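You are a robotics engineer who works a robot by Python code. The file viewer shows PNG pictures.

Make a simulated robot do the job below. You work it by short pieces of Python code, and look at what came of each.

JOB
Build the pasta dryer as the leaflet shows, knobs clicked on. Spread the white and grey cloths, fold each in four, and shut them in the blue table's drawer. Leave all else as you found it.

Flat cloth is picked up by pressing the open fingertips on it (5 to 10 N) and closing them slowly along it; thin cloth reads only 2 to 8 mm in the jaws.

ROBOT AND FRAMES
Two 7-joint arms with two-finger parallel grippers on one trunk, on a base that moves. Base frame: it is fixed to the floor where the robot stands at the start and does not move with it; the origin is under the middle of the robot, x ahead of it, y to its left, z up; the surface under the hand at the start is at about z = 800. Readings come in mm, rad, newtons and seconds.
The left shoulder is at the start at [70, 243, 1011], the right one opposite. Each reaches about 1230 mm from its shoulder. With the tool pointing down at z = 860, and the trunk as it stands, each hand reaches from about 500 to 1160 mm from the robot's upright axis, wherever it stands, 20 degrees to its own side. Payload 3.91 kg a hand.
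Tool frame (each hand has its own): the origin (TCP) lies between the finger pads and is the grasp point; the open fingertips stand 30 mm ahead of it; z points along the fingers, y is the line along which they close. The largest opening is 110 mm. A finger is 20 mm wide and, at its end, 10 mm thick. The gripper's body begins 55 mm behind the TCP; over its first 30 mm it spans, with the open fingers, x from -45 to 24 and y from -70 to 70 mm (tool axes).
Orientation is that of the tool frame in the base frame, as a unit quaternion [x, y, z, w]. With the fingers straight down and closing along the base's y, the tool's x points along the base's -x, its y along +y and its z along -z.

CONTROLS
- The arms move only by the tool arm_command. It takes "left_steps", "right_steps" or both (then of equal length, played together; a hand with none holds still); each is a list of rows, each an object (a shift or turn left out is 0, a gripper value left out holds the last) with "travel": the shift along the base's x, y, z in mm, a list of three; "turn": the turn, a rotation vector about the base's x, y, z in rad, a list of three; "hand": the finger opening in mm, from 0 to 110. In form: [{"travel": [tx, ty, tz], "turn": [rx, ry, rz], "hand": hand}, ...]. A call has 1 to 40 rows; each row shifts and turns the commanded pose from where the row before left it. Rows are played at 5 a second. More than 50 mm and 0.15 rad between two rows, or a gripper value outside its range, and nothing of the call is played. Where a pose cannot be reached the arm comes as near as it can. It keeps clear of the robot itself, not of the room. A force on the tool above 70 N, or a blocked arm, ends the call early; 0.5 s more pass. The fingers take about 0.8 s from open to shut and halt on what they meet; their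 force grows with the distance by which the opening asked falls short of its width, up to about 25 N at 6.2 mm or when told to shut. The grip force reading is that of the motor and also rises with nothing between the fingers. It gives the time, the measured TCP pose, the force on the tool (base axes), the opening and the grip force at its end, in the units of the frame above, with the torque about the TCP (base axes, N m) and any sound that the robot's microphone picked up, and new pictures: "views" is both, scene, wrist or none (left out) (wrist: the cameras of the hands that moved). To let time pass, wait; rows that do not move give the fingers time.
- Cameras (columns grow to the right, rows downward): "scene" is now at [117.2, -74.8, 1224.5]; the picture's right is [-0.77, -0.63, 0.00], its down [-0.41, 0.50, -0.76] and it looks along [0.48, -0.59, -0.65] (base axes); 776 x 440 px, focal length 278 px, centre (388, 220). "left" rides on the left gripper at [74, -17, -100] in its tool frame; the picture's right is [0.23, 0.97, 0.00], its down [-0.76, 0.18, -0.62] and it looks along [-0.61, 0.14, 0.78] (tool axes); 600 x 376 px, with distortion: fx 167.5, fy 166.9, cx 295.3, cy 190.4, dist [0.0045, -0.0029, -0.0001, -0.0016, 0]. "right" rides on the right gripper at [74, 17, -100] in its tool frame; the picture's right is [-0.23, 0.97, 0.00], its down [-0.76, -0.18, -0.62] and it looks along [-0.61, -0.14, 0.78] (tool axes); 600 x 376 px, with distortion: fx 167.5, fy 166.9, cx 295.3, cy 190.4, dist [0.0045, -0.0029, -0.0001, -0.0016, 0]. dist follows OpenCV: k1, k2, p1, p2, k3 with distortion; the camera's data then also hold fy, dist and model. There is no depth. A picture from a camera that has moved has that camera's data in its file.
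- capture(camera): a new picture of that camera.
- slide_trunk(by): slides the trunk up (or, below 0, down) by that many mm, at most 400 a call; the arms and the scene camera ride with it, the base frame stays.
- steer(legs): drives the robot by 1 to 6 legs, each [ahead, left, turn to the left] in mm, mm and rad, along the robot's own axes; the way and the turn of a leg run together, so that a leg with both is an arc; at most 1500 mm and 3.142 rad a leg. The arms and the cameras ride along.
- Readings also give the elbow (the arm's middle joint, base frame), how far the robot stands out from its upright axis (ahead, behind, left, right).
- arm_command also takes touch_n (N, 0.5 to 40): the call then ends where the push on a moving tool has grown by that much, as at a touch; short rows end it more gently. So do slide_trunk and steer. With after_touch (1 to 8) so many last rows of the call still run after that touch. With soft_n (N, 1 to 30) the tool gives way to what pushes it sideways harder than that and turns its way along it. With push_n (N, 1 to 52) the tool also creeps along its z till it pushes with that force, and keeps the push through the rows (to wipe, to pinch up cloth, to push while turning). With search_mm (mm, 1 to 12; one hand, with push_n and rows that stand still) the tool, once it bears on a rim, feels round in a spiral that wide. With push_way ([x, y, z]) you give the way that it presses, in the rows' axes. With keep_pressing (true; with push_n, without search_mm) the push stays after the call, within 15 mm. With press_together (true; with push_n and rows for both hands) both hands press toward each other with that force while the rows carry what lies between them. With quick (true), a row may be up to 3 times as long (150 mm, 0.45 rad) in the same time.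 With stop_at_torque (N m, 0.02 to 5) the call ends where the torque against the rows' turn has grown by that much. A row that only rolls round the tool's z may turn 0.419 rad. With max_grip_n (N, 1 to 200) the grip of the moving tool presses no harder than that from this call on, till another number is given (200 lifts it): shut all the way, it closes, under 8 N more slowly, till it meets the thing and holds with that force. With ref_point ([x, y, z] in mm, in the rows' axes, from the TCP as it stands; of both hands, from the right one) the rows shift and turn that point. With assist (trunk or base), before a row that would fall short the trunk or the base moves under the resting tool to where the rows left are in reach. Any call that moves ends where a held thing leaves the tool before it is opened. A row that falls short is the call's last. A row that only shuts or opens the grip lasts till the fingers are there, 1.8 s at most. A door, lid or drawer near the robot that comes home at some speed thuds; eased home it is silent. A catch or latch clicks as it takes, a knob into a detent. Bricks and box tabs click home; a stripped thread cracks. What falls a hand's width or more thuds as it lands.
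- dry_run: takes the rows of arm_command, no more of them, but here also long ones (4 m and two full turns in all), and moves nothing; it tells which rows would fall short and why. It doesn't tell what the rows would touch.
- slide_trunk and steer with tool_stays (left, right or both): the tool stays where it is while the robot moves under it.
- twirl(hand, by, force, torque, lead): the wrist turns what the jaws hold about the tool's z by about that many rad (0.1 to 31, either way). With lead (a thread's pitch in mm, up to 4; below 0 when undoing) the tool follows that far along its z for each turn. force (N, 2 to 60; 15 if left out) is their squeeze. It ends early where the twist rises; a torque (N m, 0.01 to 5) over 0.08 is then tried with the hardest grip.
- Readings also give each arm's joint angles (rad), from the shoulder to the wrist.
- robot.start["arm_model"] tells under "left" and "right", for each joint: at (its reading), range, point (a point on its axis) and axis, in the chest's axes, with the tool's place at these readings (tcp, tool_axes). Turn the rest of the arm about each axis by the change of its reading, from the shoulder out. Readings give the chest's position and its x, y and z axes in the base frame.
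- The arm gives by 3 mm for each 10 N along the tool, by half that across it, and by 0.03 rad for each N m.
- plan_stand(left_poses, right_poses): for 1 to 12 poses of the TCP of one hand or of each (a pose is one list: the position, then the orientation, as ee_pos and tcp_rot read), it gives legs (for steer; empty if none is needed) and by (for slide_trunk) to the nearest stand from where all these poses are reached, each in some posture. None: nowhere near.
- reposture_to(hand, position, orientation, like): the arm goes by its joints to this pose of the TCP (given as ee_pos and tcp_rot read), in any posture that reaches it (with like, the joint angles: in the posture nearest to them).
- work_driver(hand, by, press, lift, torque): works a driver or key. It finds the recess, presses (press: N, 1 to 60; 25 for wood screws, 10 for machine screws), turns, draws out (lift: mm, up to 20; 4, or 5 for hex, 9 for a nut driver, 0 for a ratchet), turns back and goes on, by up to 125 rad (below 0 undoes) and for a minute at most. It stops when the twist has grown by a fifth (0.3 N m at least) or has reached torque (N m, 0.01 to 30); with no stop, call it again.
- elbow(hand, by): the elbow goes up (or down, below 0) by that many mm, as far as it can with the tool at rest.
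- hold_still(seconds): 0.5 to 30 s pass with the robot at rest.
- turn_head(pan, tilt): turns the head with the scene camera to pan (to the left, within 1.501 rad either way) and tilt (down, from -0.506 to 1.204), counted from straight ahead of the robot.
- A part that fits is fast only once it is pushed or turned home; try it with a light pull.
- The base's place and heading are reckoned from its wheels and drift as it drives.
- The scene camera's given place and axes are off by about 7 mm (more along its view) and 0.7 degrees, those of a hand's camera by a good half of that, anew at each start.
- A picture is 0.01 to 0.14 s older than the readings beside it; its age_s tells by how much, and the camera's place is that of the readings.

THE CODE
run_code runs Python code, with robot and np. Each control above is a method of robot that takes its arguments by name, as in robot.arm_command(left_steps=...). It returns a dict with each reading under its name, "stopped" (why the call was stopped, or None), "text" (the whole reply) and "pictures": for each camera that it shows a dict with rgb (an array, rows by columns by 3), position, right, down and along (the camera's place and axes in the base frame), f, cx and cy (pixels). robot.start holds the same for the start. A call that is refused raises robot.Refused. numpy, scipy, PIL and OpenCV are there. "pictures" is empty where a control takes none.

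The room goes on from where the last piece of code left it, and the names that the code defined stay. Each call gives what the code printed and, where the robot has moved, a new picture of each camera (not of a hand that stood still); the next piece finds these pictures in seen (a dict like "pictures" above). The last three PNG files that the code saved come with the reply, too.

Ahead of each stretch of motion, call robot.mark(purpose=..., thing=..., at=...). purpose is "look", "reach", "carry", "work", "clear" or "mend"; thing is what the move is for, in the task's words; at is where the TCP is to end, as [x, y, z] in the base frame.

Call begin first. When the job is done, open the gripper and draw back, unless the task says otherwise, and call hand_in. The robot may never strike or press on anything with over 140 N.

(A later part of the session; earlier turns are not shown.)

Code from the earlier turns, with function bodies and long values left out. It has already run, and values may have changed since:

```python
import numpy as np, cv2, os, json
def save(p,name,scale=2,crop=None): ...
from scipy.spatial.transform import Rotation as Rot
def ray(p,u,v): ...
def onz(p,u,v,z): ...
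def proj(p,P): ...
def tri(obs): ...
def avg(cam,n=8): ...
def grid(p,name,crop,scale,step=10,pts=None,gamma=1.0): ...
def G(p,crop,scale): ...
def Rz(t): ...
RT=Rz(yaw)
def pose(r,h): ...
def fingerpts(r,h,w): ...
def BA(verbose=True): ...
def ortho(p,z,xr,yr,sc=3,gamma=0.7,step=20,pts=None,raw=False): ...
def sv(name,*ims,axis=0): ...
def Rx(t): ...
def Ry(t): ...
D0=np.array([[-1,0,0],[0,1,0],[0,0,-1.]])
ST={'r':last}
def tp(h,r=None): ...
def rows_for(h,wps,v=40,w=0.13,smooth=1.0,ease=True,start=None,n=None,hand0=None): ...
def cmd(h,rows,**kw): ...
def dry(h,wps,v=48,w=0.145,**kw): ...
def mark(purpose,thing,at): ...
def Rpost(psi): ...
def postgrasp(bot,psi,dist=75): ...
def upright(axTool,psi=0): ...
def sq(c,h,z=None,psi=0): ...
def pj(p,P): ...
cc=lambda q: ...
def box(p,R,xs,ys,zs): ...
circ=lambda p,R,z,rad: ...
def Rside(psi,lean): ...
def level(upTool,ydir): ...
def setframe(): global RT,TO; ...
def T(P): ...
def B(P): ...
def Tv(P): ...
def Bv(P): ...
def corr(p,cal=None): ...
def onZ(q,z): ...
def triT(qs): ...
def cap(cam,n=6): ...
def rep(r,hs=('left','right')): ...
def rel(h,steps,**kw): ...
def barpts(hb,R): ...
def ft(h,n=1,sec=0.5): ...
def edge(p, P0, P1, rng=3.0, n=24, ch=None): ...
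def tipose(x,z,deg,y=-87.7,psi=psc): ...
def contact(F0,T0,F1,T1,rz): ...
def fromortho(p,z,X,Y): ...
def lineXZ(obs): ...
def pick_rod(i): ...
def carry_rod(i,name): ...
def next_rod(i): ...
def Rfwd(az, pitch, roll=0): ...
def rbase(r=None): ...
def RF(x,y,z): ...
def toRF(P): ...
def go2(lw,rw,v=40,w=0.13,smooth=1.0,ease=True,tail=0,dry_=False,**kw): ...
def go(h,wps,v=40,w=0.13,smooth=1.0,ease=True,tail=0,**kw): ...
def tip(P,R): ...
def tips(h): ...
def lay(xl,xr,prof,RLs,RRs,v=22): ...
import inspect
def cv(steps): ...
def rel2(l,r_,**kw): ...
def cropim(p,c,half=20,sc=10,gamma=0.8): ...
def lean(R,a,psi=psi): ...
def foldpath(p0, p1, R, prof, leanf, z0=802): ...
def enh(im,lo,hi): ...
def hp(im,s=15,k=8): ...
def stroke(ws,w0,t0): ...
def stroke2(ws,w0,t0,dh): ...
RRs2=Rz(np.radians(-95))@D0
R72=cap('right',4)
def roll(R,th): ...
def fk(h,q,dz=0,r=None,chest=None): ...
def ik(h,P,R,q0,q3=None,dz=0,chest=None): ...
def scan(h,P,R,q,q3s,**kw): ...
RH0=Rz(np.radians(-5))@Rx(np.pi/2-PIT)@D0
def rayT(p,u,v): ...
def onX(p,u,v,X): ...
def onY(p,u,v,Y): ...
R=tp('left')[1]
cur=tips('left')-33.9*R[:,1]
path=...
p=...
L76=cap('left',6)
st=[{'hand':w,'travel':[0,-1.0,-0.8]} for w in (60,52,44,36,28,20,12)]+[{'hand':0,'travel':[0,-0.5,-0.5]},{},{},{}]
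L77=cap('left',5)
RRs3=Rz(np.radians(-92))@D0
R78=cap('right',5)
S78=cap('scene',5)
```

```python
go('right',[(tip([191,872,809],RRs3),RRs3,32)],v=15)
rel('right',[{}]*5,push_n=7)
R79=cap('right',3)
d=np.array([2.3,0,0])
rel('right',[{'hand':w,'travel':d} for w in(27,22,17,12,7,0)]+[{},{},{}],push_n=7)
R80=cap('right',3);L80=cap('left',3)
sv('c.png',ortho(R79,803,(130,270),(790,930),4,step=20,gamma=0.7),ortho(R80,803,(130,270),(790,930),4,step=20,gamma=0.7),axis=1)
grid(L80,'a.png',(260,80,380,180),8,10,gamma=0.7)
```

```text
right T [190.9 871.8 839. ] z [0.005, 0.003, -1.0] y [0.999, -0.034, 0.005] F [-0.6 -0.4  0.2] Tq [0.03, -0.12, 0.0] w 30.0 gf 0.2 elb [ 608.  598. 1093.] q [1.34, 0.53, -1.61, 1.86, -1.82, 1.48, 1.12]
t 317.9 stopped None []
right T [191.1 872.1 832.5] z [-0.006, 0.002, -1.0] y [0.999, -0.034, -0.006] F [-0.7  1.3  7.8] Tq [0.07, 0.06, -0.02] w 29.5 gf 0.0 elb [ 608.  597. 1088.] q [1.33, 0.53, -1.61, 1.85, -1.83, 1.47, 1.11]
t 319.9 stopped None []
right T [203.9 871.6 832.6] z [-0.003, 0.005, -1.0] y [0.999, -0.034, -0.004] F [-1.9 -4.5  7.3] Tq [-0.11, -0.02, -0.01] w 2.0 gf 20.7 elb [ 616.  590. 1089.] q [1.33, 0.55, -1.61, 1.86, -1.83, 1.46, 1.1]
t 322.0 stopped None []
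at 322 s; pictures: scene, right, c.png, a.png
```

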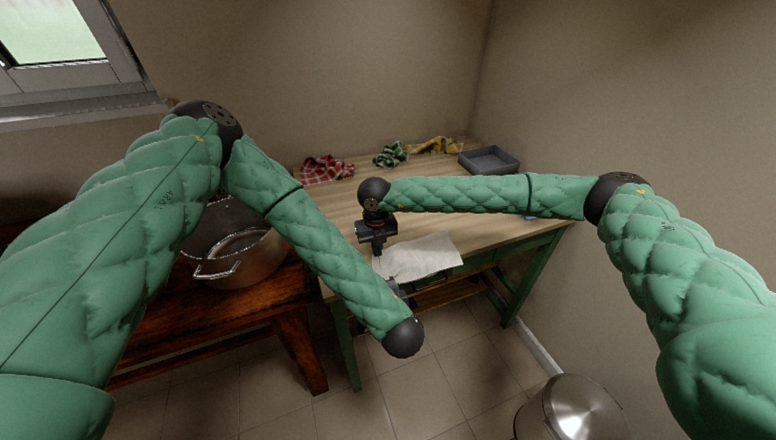

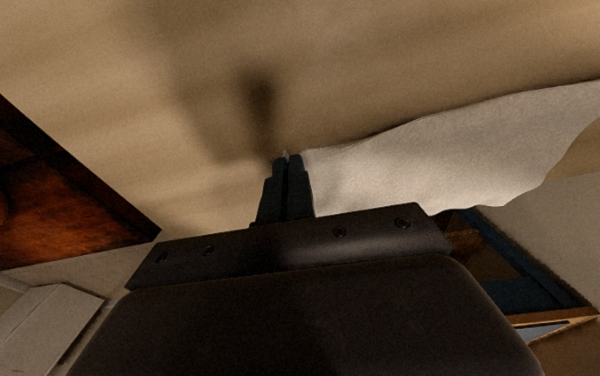

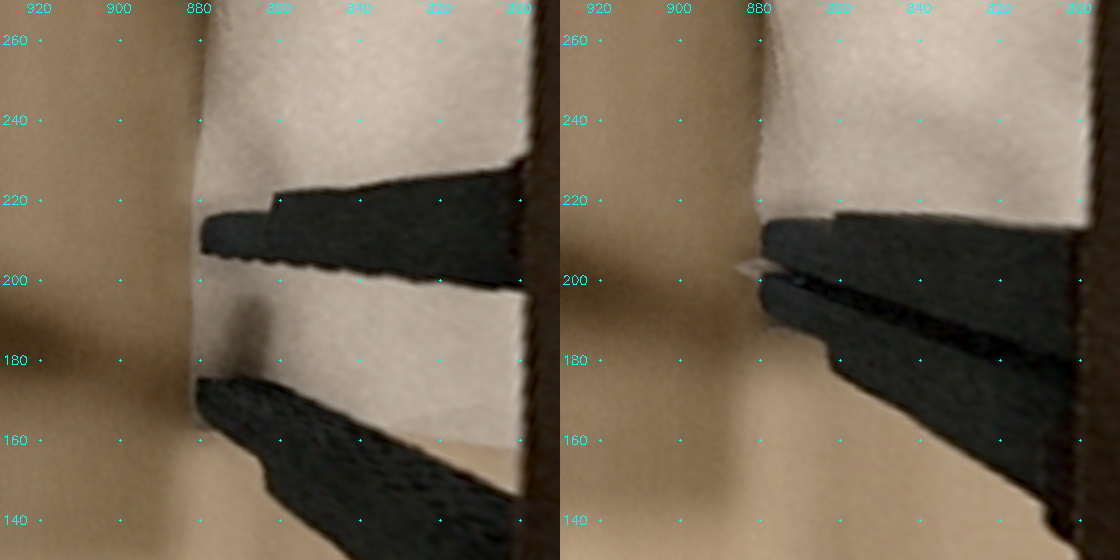

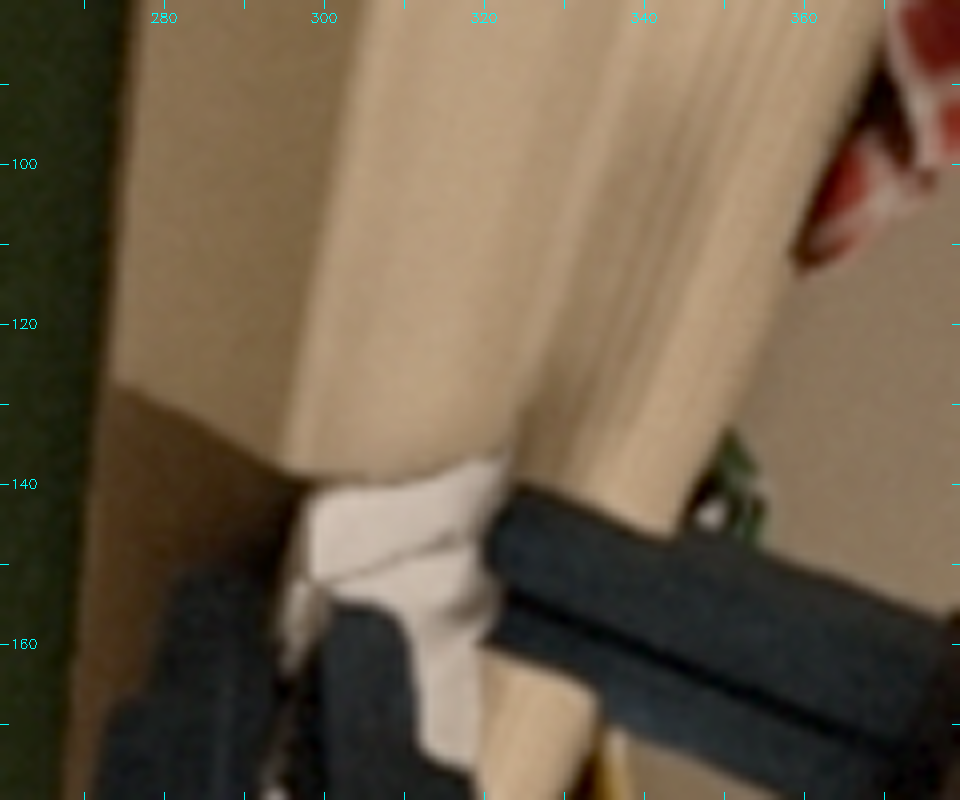

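```python
def leanY(R,a): return Ry(a)@R
def fold2(ths,xl=(177,415),xr=(204,394),yl=(778,779),yr=(866,865),hl=98,hr=80,zl=(803,815),zr=(805,819)):
    lw=[];rw=[]
    for th in ths:
        f=th/np.pi;g=(1-np.cos(th))/2
        Rl=roll(RH0,th);lw.append((tip([xl[0]+g*(xl[1]-xl[0]),yl[0]+f*(yl[1]-yl[0]),zl[0]+f*(zl[1]-zl[0])+hl*np.sin(th)],Rl),Rl))
        Rr=leanY(RRs3,0.785*f);rw.append((tip([xr[0]+g*(xr[1]-xr[0]),yr[0]+f*(yr[1]-yr[0]),zr[0]+f*(zr[1]-zr[0])+hr*np.sin(th)],Rr),Rr))
    return lw,rw
def sync2(lw,rw,dry_=False,tail=1,**kw):
    # one row per waypoint
    out={}
    for h,w in (('left',lw),('right',rw)):
        p,R=tp(h);rows=[]
        for wp in w:
            row={'travel':[float(x) for x in RT@(wp[0]-p)],'turn':[float(x) for x in RT@Rot.from_matrix(wp[1]@R.T).as_rotvec()]}
            if len(wp)>2 and wp[2] is not None: row['hand']=float(wp[2])
            rows.append(row);p,R=wp[0],wp[1]
        out[h+'_steps']=rows+[{}]*tail
    t=robot.dry_run(**out)['text']
    if dry_ or 'every row is in reach' not in t:
        print(t)
        if not dry_: raise RuntimeError('dry run failed')
        return
    r=robot.arm_command(**out,**kw);ST['r']=r;rep(r);return r
ths=np.concatenate([[0.06],np.linspace(0.17,np.pi,23)])
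sync2(*fold2(ths),dry_=True)
mark('work','white cloth second fold',tip([415,779,815],RH0))
sync2(*fold2(ths[:20]))
print(ths[19],tips('left'),tips('right'))
S81=cap('scene',4);L81=cap('left',4);R81=cap('right',4)
sv('d.png',ortho(S81,803,(200,480),(720,940),2.5,step=20,gamma=0.9),ortho(R81,803,(200,480),(720,940),2.5,step=20,gamma=0.9),axis=1)
```

```text
every row is in reach
left T [395.7 751.4 876.7] z [0.074, 0.903, -0.423] y [0.479, -0.404, -0.779] F [0.  1.2 0.4] Tq [-0.08, 0.0, 0.04] w 3.8 gf 24.6 elb [  61.  790. 1286.] q [1.77, -0.22, -2.21, 1.86, 0.74, -1.7, -1.7]
right T [399.6 864.9 878.5] z [-0.6, 0.0, -0.8] y [0.8, -0.028, -0.6] F [-0.3 -0.7  0. ] Tq [0.02, -0.1, -0.01] w 2.0 gf 20.9 elb [ 736.  412. 1069.] q [1.14, 0.93, -1.31, 1.76, -1.26, 1.22, 0.46]
t 326.6 stopped None []
2.601303080209831 [397.9 778.5 864. ] [381.6 864.9 854.5]
at 327 s; pictures: scene, right, left, d.png
```

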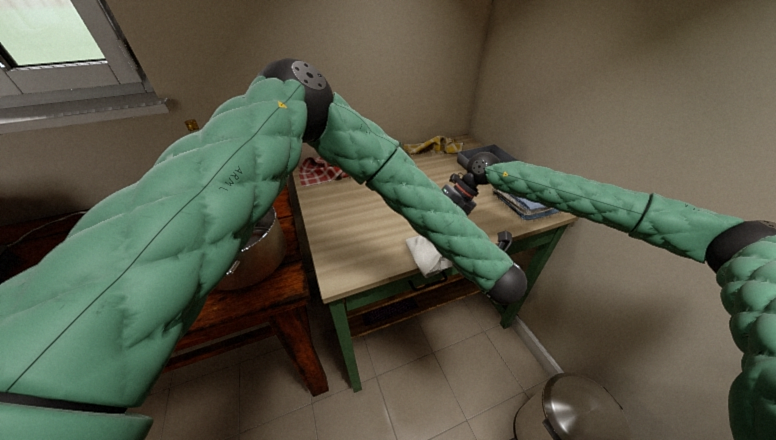

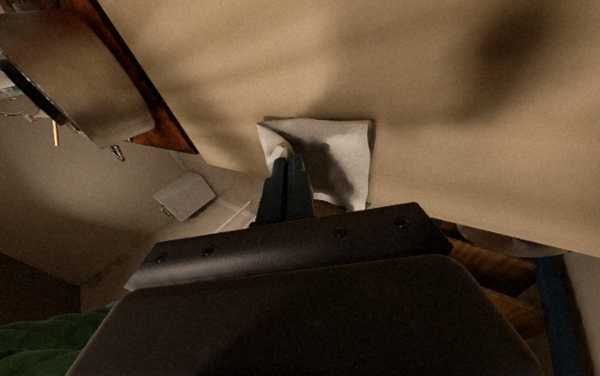

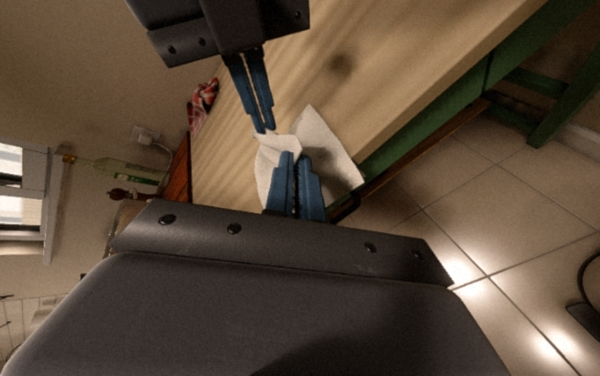

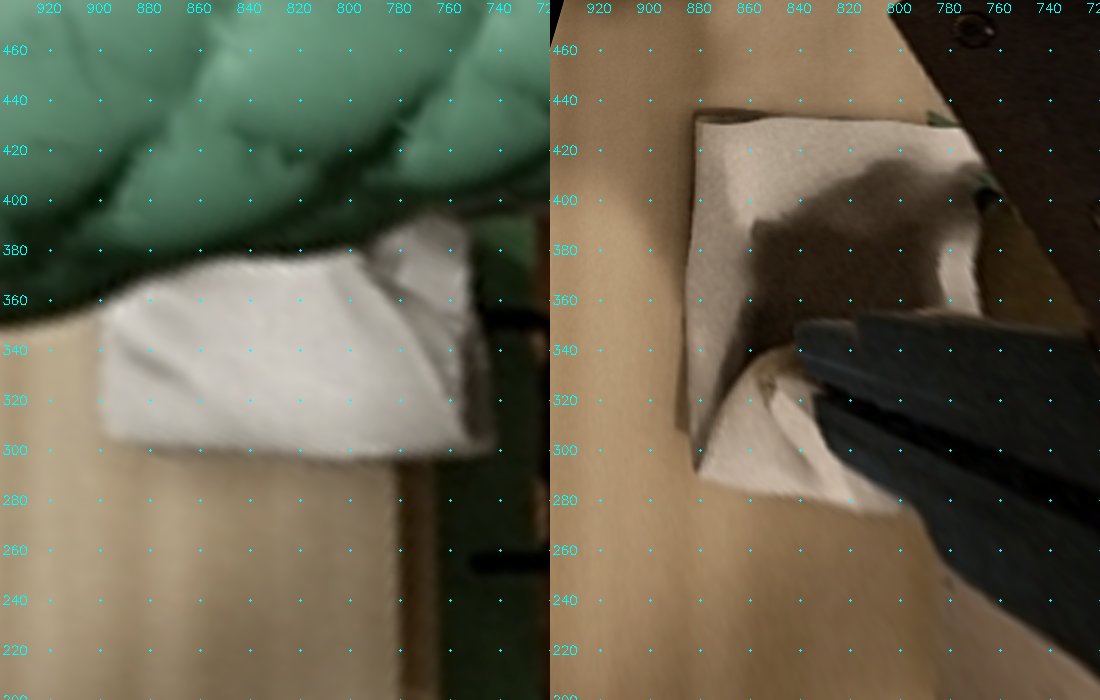

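```python
lw,rw=fold2(ths[20:],xl=(177,414),xr=(204,391),zr=(803,819))
sync2(lw,rw)
mark('clear','white cloth crease corner',[400,865,860])
rel('right',[{'hand':w,'travel':[-3.6,0,3.6]} for w in (12,22,32,42)]+[{},{}])
L82=cap('left',4);R82=cap('right',4)
grid(L82,'a.png',(220,60,400,220),5,10,gamma=0.7);grid(R82,'b.png',(220,90,400,230),5,10,gamma=0.7)
```

```text
left T [411.4 753.2 828.2] z [0.078, 0.905, -0.418] y [-0.032, -0.417, -0.908] F [-0.4  1.5  0.5] Tq [-0.06, -0.0, 0.08] w 3.8 gf 25.4 elb [  59.  797. 1216.] q [1.63, -0.22, -2.2, 1.77, 0.62, -1.74, -2.3]
right T [412.3 864.9 839.9] z [-0.706, -0.0, -0.709] y [0.708, -0.034, -0.705] F [ 0.1 -1.1 -0.1] Tq [0.02, -0.12, 0.0] w 2.2 gf 20.2 elb [ 732.  399. 1043.] q [1.05, 0.93, -1.28, 1.69, -1.14, 1.17, 0.31]
t 328.7 stopped None []
right T [397.7 865.3 854.2] z [-0.708, -0.002, -0.707] y [0.706, -0.036, -0.707] F [-0.7 -0.1 -0.2] Tq [-0.01, -0.06, 0.0] w 41.5 gf 0.1 elb [ 731.  404. 1046.] q [1.07, 0.92, -1.28, 1.71, -1.15, 1.17, 0.35]
t 330.0 stopped None []
at 330 s; pictures: scene, right, left, a.png, b.png
```

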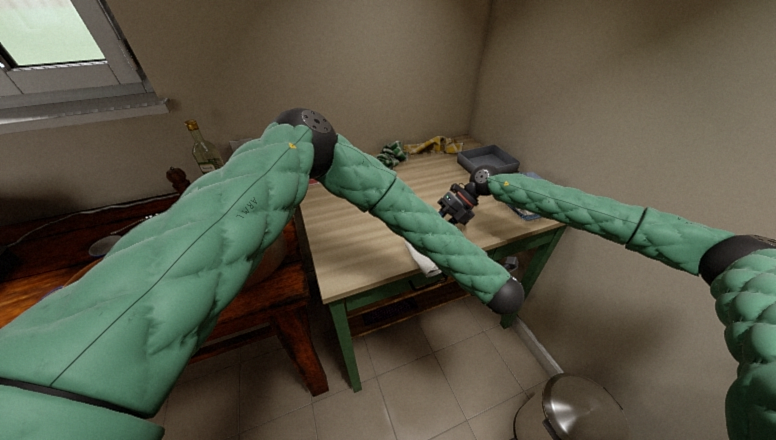

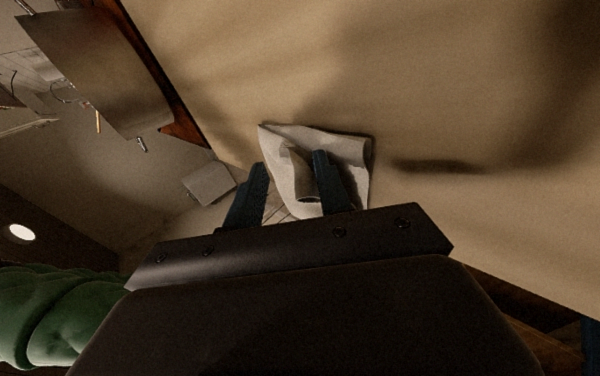

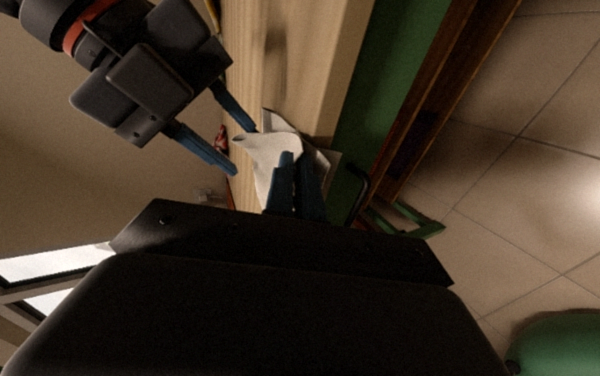

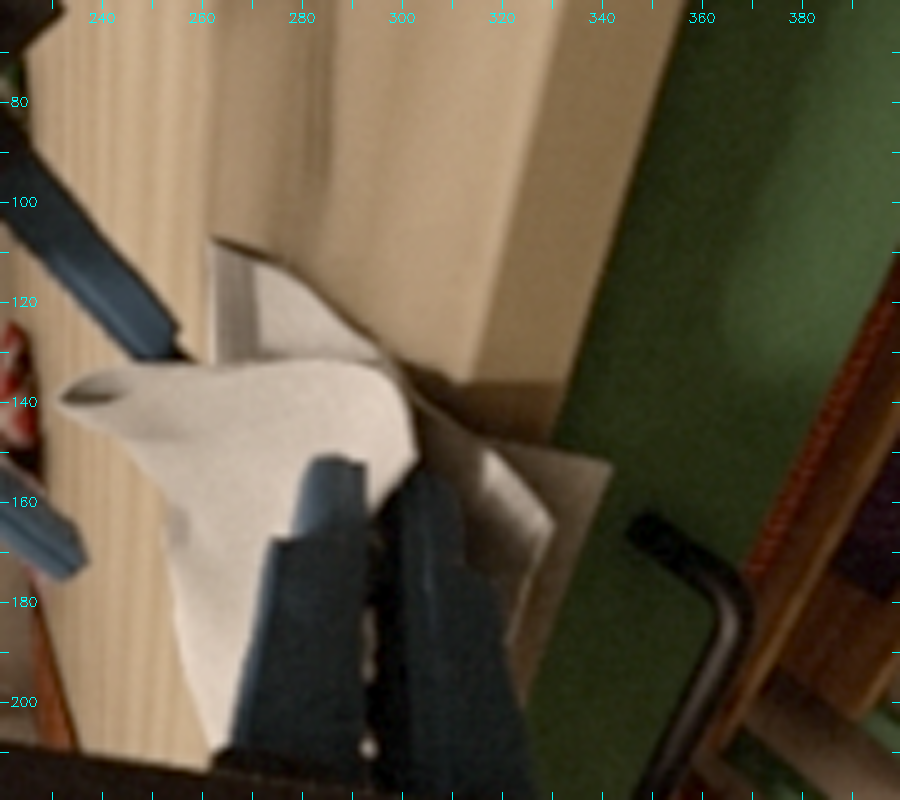

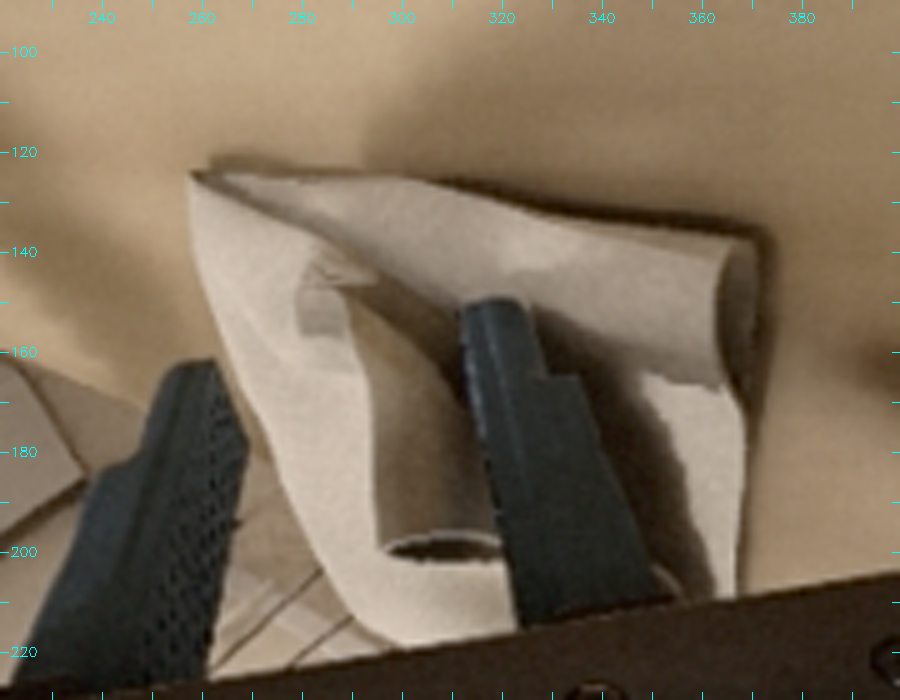

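```python
print('tip',triT([(L82,231.5,139.3),(R82,295.5,200)]))
for uv in ((243,145),(252,155),(254,170),(256,190)):
    o,d=rayT(L82,*uv);print(uv,[ (o+d*t).round().tolist() for t in (200,230,260)],[pj(R82,o+d*t).round().tolist() for t in (200,230,260)])
print('low corner',triT([(L82,262,107.5),(R82,369,138)]))
print(onZ((R82,258,124),810),onZ((R82,288,146),815),onZ((R82,288,146),825))
p,R=tp('right');print(tips('right'),tips('right')+20.7*R[:,1],tips('right')-20.7*R[:,1])
```

```text
tip (array([403.7, 853.7, 855.9]), [array([-0.6,  0.3]), array([ 0.9, -0.4])])
(243, 145) [[402.0, 844.0, 845.0], [391.0, 872.0, 839.0], [380.0, 899.0, 833.0]] [[307.0, 199.0], [294.0, 164.0], [280.0, 126.0]]
(252, 155) [[392.0, 838.0, 836.0], [380.0, 865.0, 829.0], [368.0, 891.0, 822.0]] [[307.0, 194.0], [296.0, 163.0], [283.0, 129.0]]
(254, 170) [[378.0, 830.0, 835.0], [363.0, 856.0, 828.0], [349.0, 881.0, 820.0]] [[298.0, 195.0], [287.0, 167.0], [275.0, 138.0]]
(256, 190) [[358.0, 818.0, 835.0], [341.0, 841.0, 827.0], [323.0, 864.0, 820.0]] [[289.0, 197.0], [278.0, 173.0], [266.0, 149.0]]
low corner (array([436.1, 885.6, 813.1]), [array([ 0.6, -1.1]), array([-2.7,  0.3])])
[309.8 888.3 810. ] [358.1 870.6 815. ] [371.7 877.6 825. ]
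[376.5 865.2 833. ] [391.1 864.4 818.4] [361.9 865.9 847.6]
at 330 s; pictures: none, as the robot has not moved
```

```python
def trail(P,a,w=41.5):
    R=leanY(RRs3,a);return (tip(np.array(P,float)+w/2*R[:,1],R),R)
mark('work','white cloth crease corner',trail([420,858,820],0)[0])
go('right',[trail([368,852,848],0.7),trail([388,849,846],0.42),trail([406,852,836],0.15),trail([420,858,820],0)],v=14,w=0.11,tail=1)
L83=cap('left',4);R83=cap('right',4)
grid(L83,'a.png',(220,60,400,220),5,10,gamma=0.7);grid(R83,'b.png',(140,90,340,230),5,10,gamma=0.7)
```

```text
right T [440.7 856.8 850.1] z [-0.001, -0.002, -1.0] y [0.999, -0.039, -0.001] F [-0.3 -0.4 -0.1] Tq [0.05, -0.06, 0.01] w 41.5 gf 0.1 elb [ 728.  448. 1111.] q [1.31, 0.89, -1.52, 1.85, -1.78, 1.46, 0.75]
t 332.3 stopped None []
at 332 s; pictures: scene, right, a.png, b.png
```

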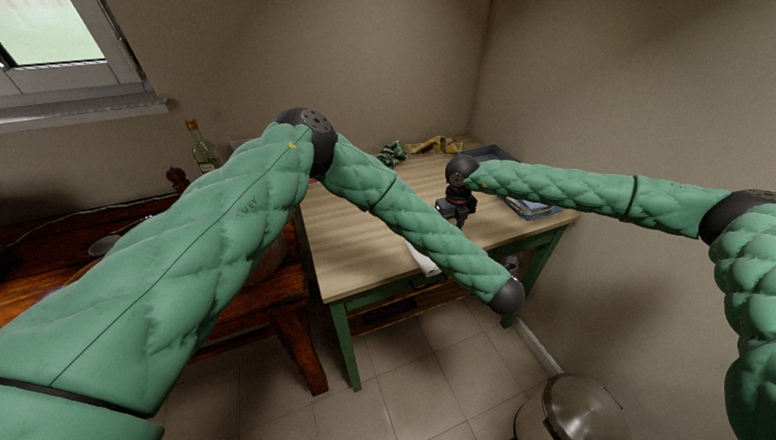

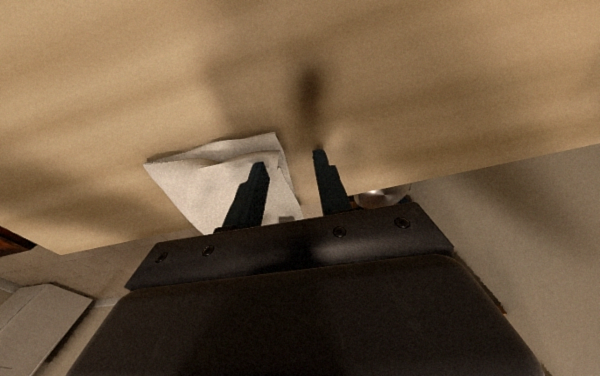

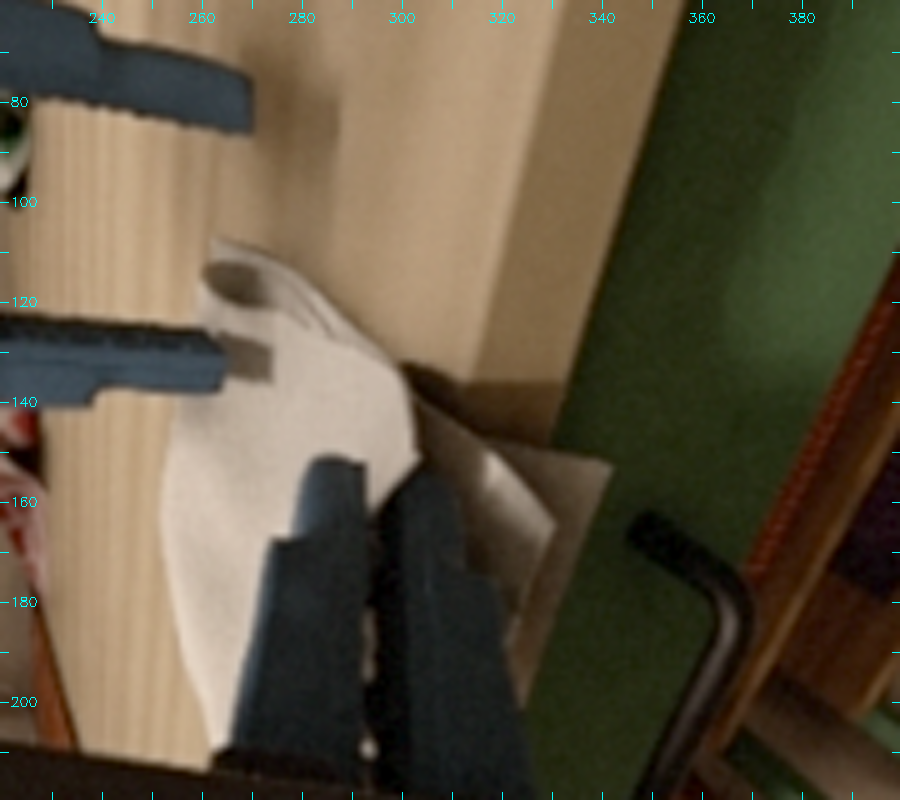

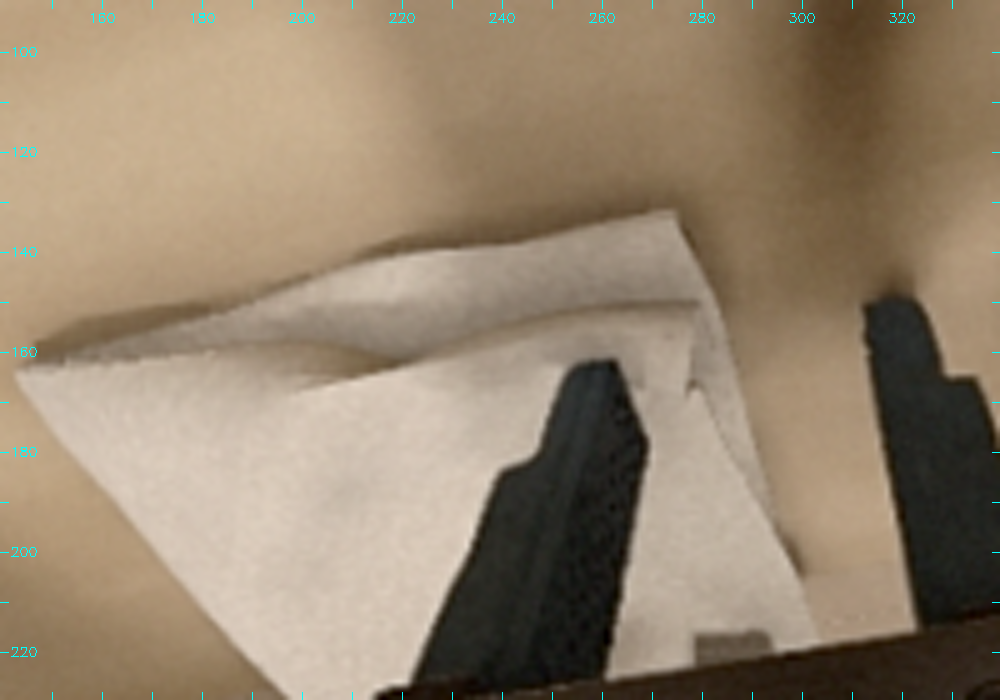

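```python
mark('work','white cloth pin',[434,848,836])
rel('right',[[-3,-4,-4],[-4,-5,-5]])
rel('right',[{}]*4,push_n=4)
RH1=roll(RH0,np.pi)
mark('reach','white cloth four corners',tip([412,779,803],RH1))
rel('left',[{'travel':[0,5,0]},{'hand':18,'travel':[0,3,6.5]},{'hand':24,'travel':[0,-8,3]},{'hand':40,'travel':[0,-18,4]},{'hand':60,'travel':[0,-14,-2]},{'hand':68,'travel':[0,-5,-14]},{'travel':[0,0,-18]},{'travel':[0,2,-10]},{}])
L84=cap('left',6)
grid(L84,'a.png',(220,60,400,220),5,10,gamma=0.7)
R=tp('left')[1];print(tips('left'),tips('left')+34*R[:,1])
```

```text
right T [433.5 847.8 841.1] z [-0.003, -0.0, -1.0] y [0.999, -0.039, -0.003] F [-0.4 -0.2 -0.2] Tq [0.01, -0.06, 0.01] w 41.5 gf 0.0 elb [ 729.  445. 1106.] q [1.29, 0.89, -1.53, 1.87, -1.8, 1.45, 0.77]
t 333.2 stopped None []
right T [433.2 848.4 835.3] z [-0.004, -0.002, -1.0] y [0.999, -0.039, -0.004] F [-0.  -0.4  0.8] Tq [0.05, -0.05, 0.01] w 41.5 gf 0.0 elb [ 727.  446. 1104.] q [1.29, 0.89, -1.53, 1.86, -1.8, 1.44, 0.76]
t 334.3 stopped None []
left T [411.7 717.  797.3] z [0.08, 0.905, -0.418] y [-0.035, -0.417, -0.908] F [0.2 0.7 0.3] Tq [-0.07, 0.02, 0.0] w 68.0 gf 0.1 elb [  72.  788. 1178.] q [1.56, -0.24, -2.21, 1.77, 0.59, -1.79, -2.28]
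t 336.5 stopped None []
[414.1 744.1 784.7] [412.9 729.9 753.9]
at 336 s; pictures: scene, right, left, a.png
```

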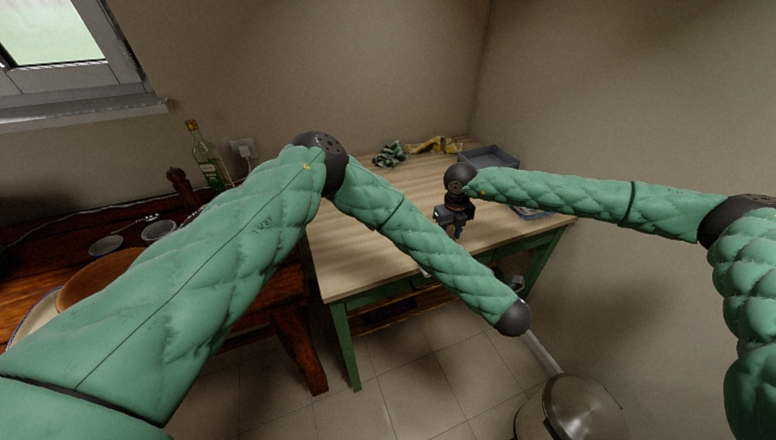

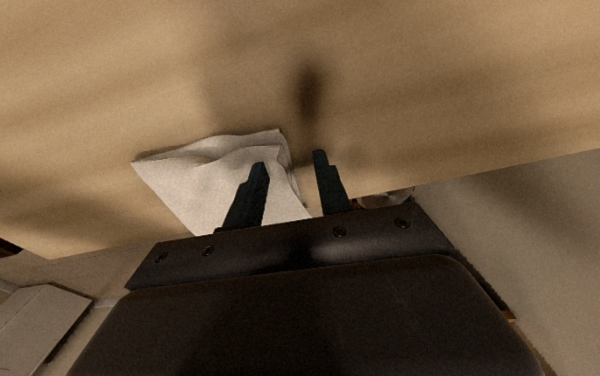

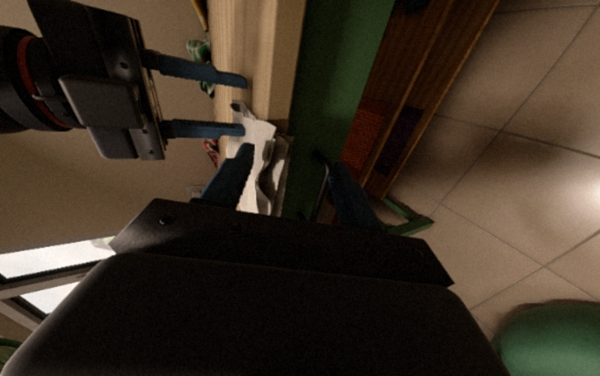

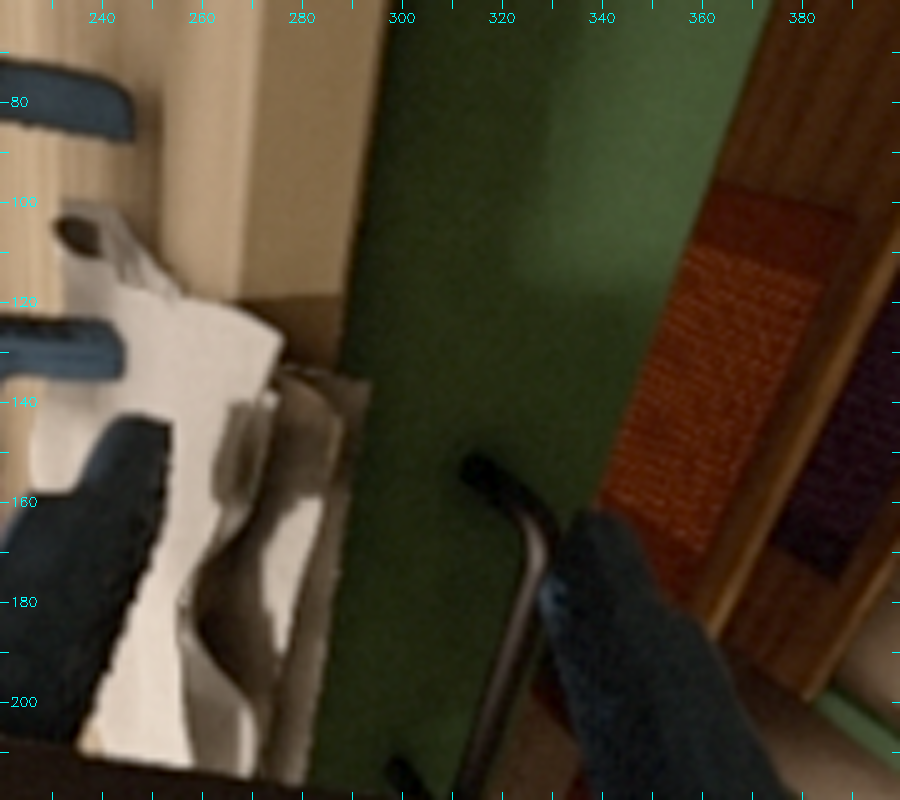

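```python
print('A',triT([(L83,342,152.6),(L84,293.3,136)]))
print('B',triT([(L83,330.6,164.5),(L84,287.5,143)]))
for X in (424,428,432,436): print('top',onX(L84,276,128,X),'third',onX(L84,275.5,139,X-8))
for uv in ((270,80),(268,110)): print('edge',onY(L84,*uv,786),)
for uv in ((295,80),(289.5,115)): print('edge low',onY(L84,*uv,786),)
for uv in ((289,160),(286,180),(283,200)): print('hemA',onY(L84,*uv,780))
print(rayT(L84,300,150)[0])
print('handle foot',triT([(L83,349,165.5),(L84,315,153.5)]))
```

```text
A (array([428.5, 765.1, 777.6]), [array([ 0.1, -0.3]), array([-0.1,  0.3])])
B (array([417.3, 769.7, 780.9]), [array([ 1.5, -2.9]), array([-1.2,  2.8])])
top [424.  804.  779.7] third [416.  791.5 783.9]
top [428.  789.7 785.6] third [420.  780.1 788.6]
top [432.  775.5 791.4] third [424.  768.6 793.4]
top [436.  761.2 797.3] third [428.  757.2 798.1]
edge [467.9 786.  797.6]
edge [444.6 786.  797. ]
edge low [471.8 786.  774.8]
edge low [442.5 786.  774.7]
hemA [396.6 780.  769.4]
hemA [369.9 780.  768.4]
hemA [338.5 780.  767.3]
[474.  625.8 852.8]
handle foot (array([394.6, 801.3, 720.5]), [array([ 0. , -0.1]), array([-0. ,  0.1])])
at 336 s; pictures: none, as the robot has not moved
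```

```python
R=tp('left')[1];cur=tips('left')+34*R[:,1]
path=[(413,745,754),(413,762,754),(413,776,755),(413,786,757),(413,787,764),(413,784,769),(413,779,772),(413,775,775),(413,773,780)]
st=[];p=cur
for i,q in enumerate(path):
    d={'travel':np.array(q,float)-p};p=np.array(q,float)
    if i==0: d['hand']=76;d['travel']=d['travel']-4*R[:,1]
    st.append(d)
print(robot.dry_run(left_steps=cv(st))['text'])
r=rel('left',st+[{}],touch_n=5)
L85=cap('left',6)
grid(L85,'a.png',(220,90,380,220),6,10,gamma=0.6)
R=tp('left')[1];print(tips('left'),tips('left')+38*R[:,1])
```

```text
every row is in reach
left T [411.7 761.9 827.3] z [0.078, 0.905, -0.419] y [-0.036, -0.417, -0.908] F [0.2 0.9 0.3] Tq [-0.06, 0.03, 0.02] w 76.0 gf 0.0 elb [  50.  801. 1208.] q [1.62, -0.2, -2.19, 1.76, 0.6, -1.73, -2.33]
t 340.6 stopped None []
[414.  789.1 814.7] [412.6 773.2 780.2]
at 341 s; pictures: scene, left, a.png
```

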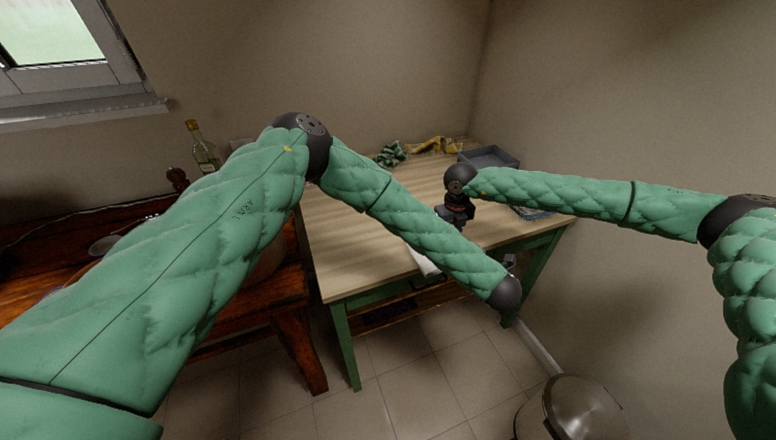

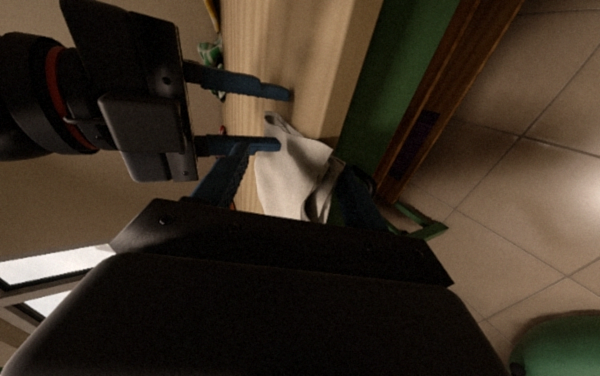

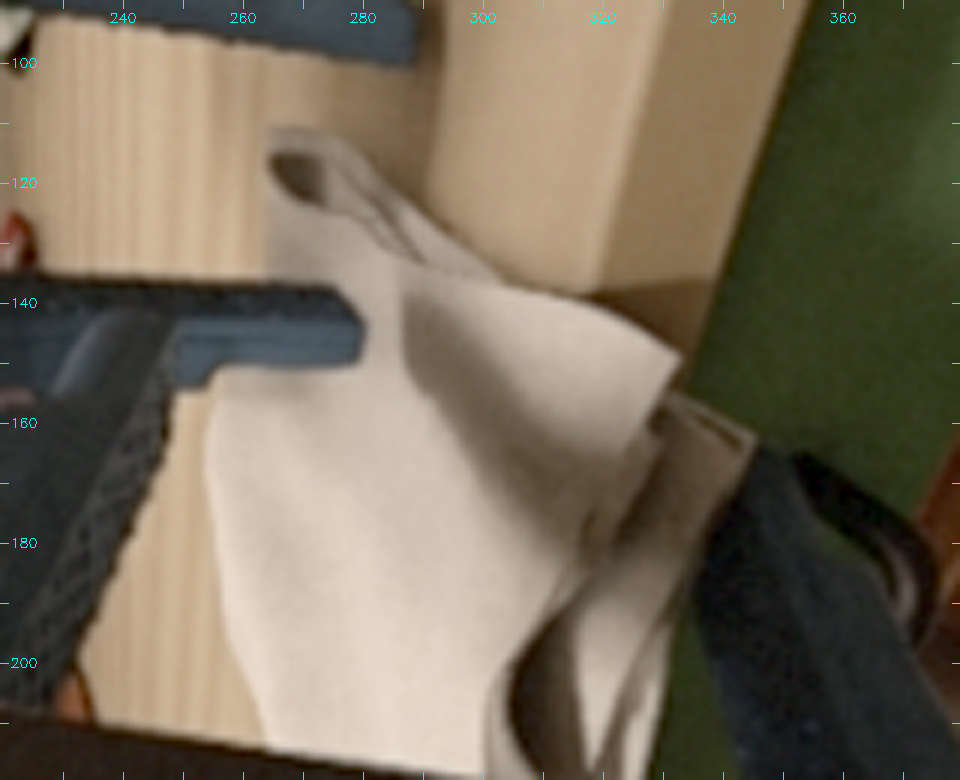

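```python
print(pj(L85,[428.5,765,777.6]),pj(L85,[428.5,759,786]))
st=[{'hand':w,'travel':[0,-1.0,-1.2]} for w in (68,60,52,44,36,28,20,12)]+[{'hand':0,'travel':[0,-1,-0.8]},{},{},{}]
rel('left',st)
L86=cap('left',5)
grid(L86,'a.png',(220,90,380,220),6,10,gamma=0.6)
print(tips('left'))
```

```text
[348.3 156.8] [345.4 160.3]
left T [412.1 753.6 817.3] z [0.08, 0.905, -0.417] y [-0.035, -0.415, -0.909] F [-0.   1.7  3.3] Tq [0.05, 0.01, 0.02] w 6.2 gf 9.9 elb [  56.  799. 1200.] q [1.6, -0.21, -2.2, 1.76, 0.59, -1.74, -2.31]
t 343.1 stopped None []
[414.5 780.8 804.8]
at 343 s; pictures: scene, left, a.png
```

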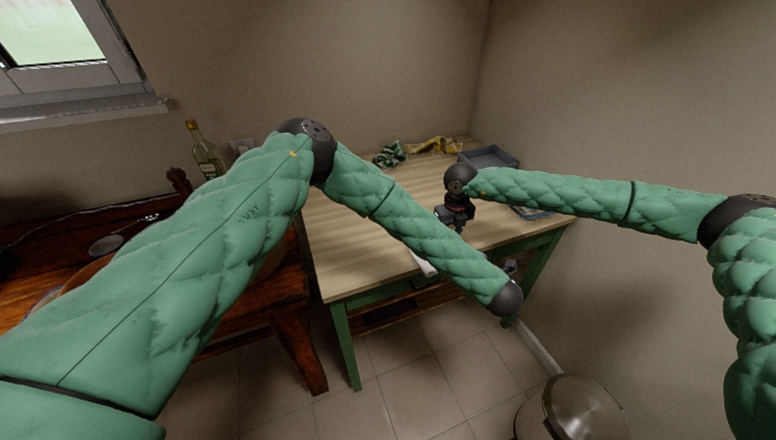

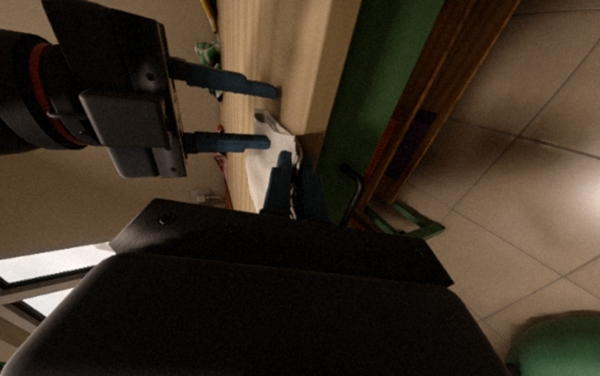

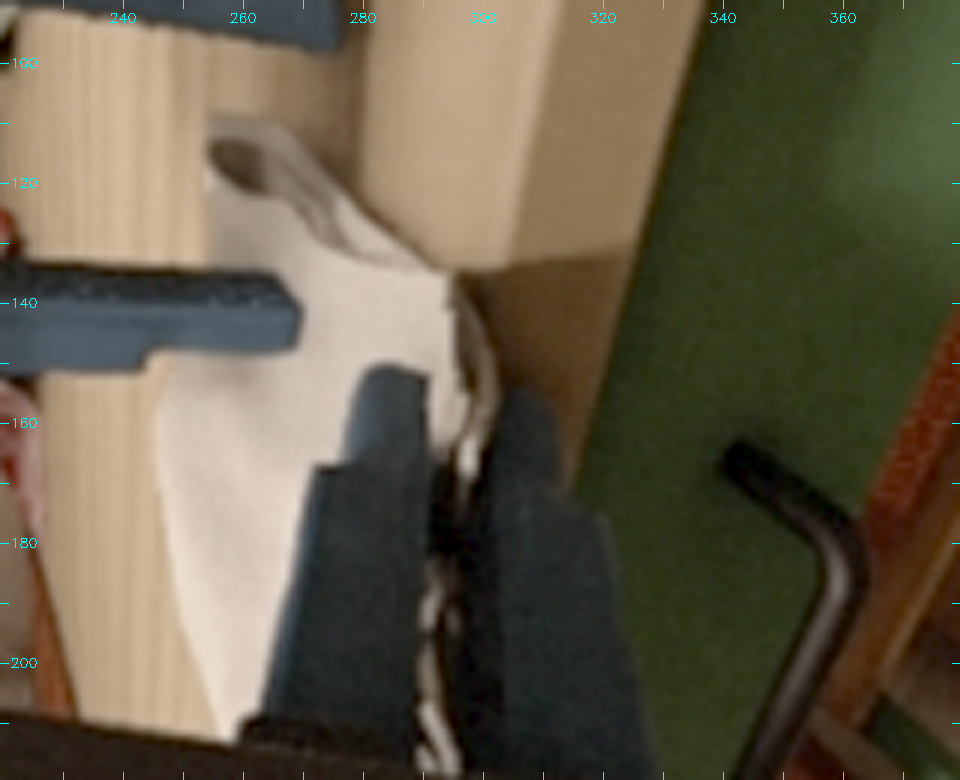

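```python
hd=rbase()[2] if len(rbase())>2 else None
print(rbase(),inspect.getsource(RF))
def Rhang(az,pitch=np.pi/4): # fingers toward az, camera on top, closing level
    return Rz(az-np.pi/2)@Rx(np.pi/2-pitch)@D0@Rz(np.pi/2)
Rh=Rhang(np.radians(80));print(Rh)
from scipy.spatial.transform import Slerp
sl=Slerp([0,1],Rot.from_matrix([RH1,Rh]))
lw=[(tip([413,780,815],RH1),RH1),(tip([395,790,870],sl(0.4).as_matrix()),sl(0.4).as_matrix()),(tip([360,810,940],sl(0.85).as_matrix()),sl(0.85).as_matrix()),(tip([335,820,1000],Rh),Rh),(tip([320,810,1050],Rh),Rh)]
rw=[(np.array([450,850,880.]),RRs3),(np.array([520,800,960.]),RRs3),(np.array([580,680,1040.]),RRs3)]
mark('carry','white cloth',tip([320,810,1050],Rh))
rel('right',[[2,0,10],[12,0,22]])
go2(lw,rw[1:],v=22,w=0.11,tail=3)
S87=cap('scene',4);L87=cap('left',4);R87=cap('right',4)
grid(S87,'s.png',(330,130,530,290),5,10)
```

```text
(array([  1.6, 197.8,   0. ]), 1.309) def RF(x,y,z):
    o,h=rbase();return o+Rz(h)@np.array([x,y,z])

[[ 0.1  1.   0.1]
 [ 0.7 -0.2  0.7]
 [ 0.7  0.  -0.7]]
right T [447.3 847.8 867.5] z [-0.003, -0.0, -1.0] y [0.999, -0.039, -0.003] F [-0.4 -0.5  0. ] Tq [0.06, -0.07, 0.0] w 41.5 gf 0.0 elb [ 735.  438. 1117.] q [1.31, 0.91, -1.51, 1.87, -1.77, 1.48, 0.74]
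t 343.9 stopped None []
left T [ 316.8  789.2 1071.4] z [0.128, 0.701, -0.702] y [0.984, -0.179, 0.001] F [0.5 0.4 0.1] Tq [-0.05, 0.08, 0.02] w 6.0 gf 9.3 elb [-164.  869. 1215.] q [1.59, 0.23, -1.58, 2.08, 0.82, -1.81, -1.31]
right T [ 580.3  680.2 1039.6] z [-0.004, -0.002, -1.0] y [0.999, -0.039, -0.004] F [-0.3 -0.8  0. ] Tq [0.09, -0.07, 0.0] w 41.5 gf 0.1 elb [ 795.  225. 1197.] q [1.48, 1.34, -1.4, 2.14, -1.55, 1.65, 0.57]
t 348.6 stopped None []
at 349 s; pictures: scene, right, left, s.png
```

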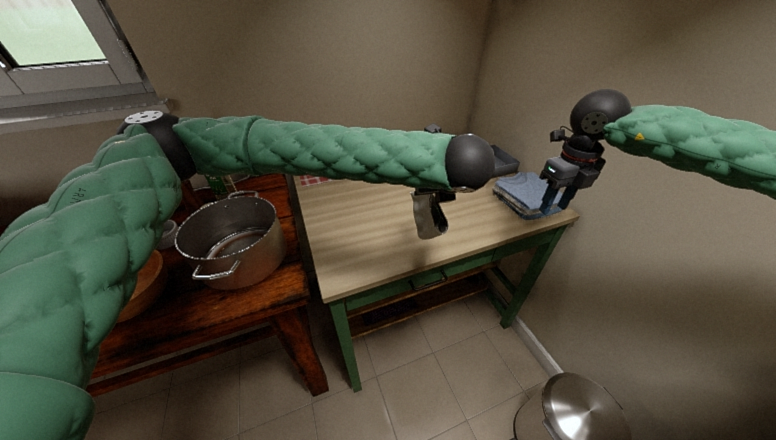

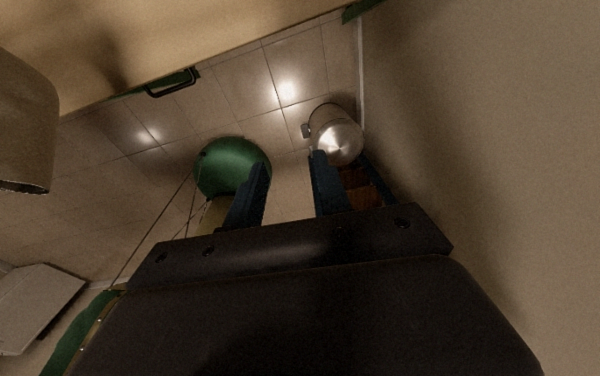

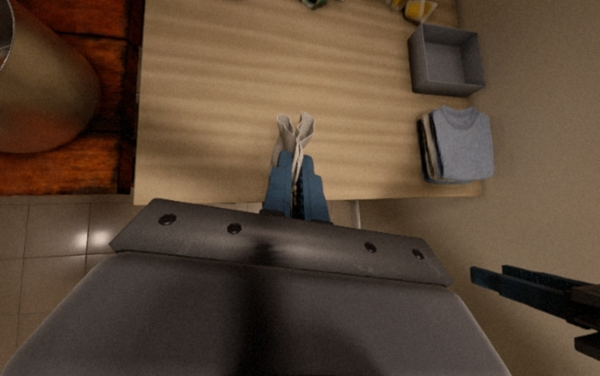

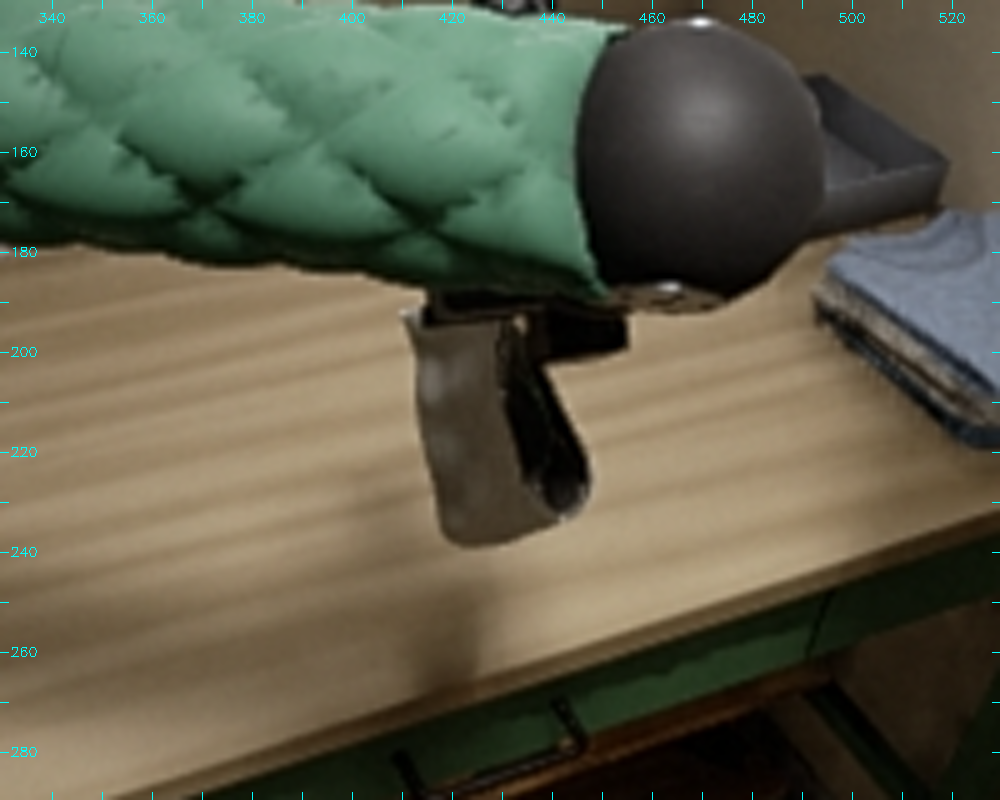

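```python
ims=[ortho(p,0,(-1300,950),(-1200,900),0.3,step=200,gamma=0.6) for p in (R87,R81,R78,R72)]
sv('a.png',np.concatenate(ims[:2],1),np.concatenate(ims[2:],1))
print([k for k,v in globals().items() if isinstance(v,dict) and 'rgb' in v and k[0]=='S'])
print(ST['r']['stands out'],ST['r']['trunk travel left (down, up)'])
```

```text
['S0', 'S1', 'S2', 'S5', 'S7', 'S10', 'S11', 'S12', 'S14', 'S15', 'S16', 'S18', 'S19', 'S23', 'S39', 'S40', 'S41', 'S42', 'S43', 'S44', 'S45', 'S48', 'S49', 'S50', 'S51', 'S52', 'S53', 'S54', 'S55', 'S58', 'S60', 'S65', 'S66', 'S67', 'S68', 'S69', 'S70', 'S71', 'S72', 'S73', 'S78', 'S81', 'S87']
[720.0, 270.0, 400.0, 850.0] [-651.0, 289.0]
at 349 s; pictures: a.png
```

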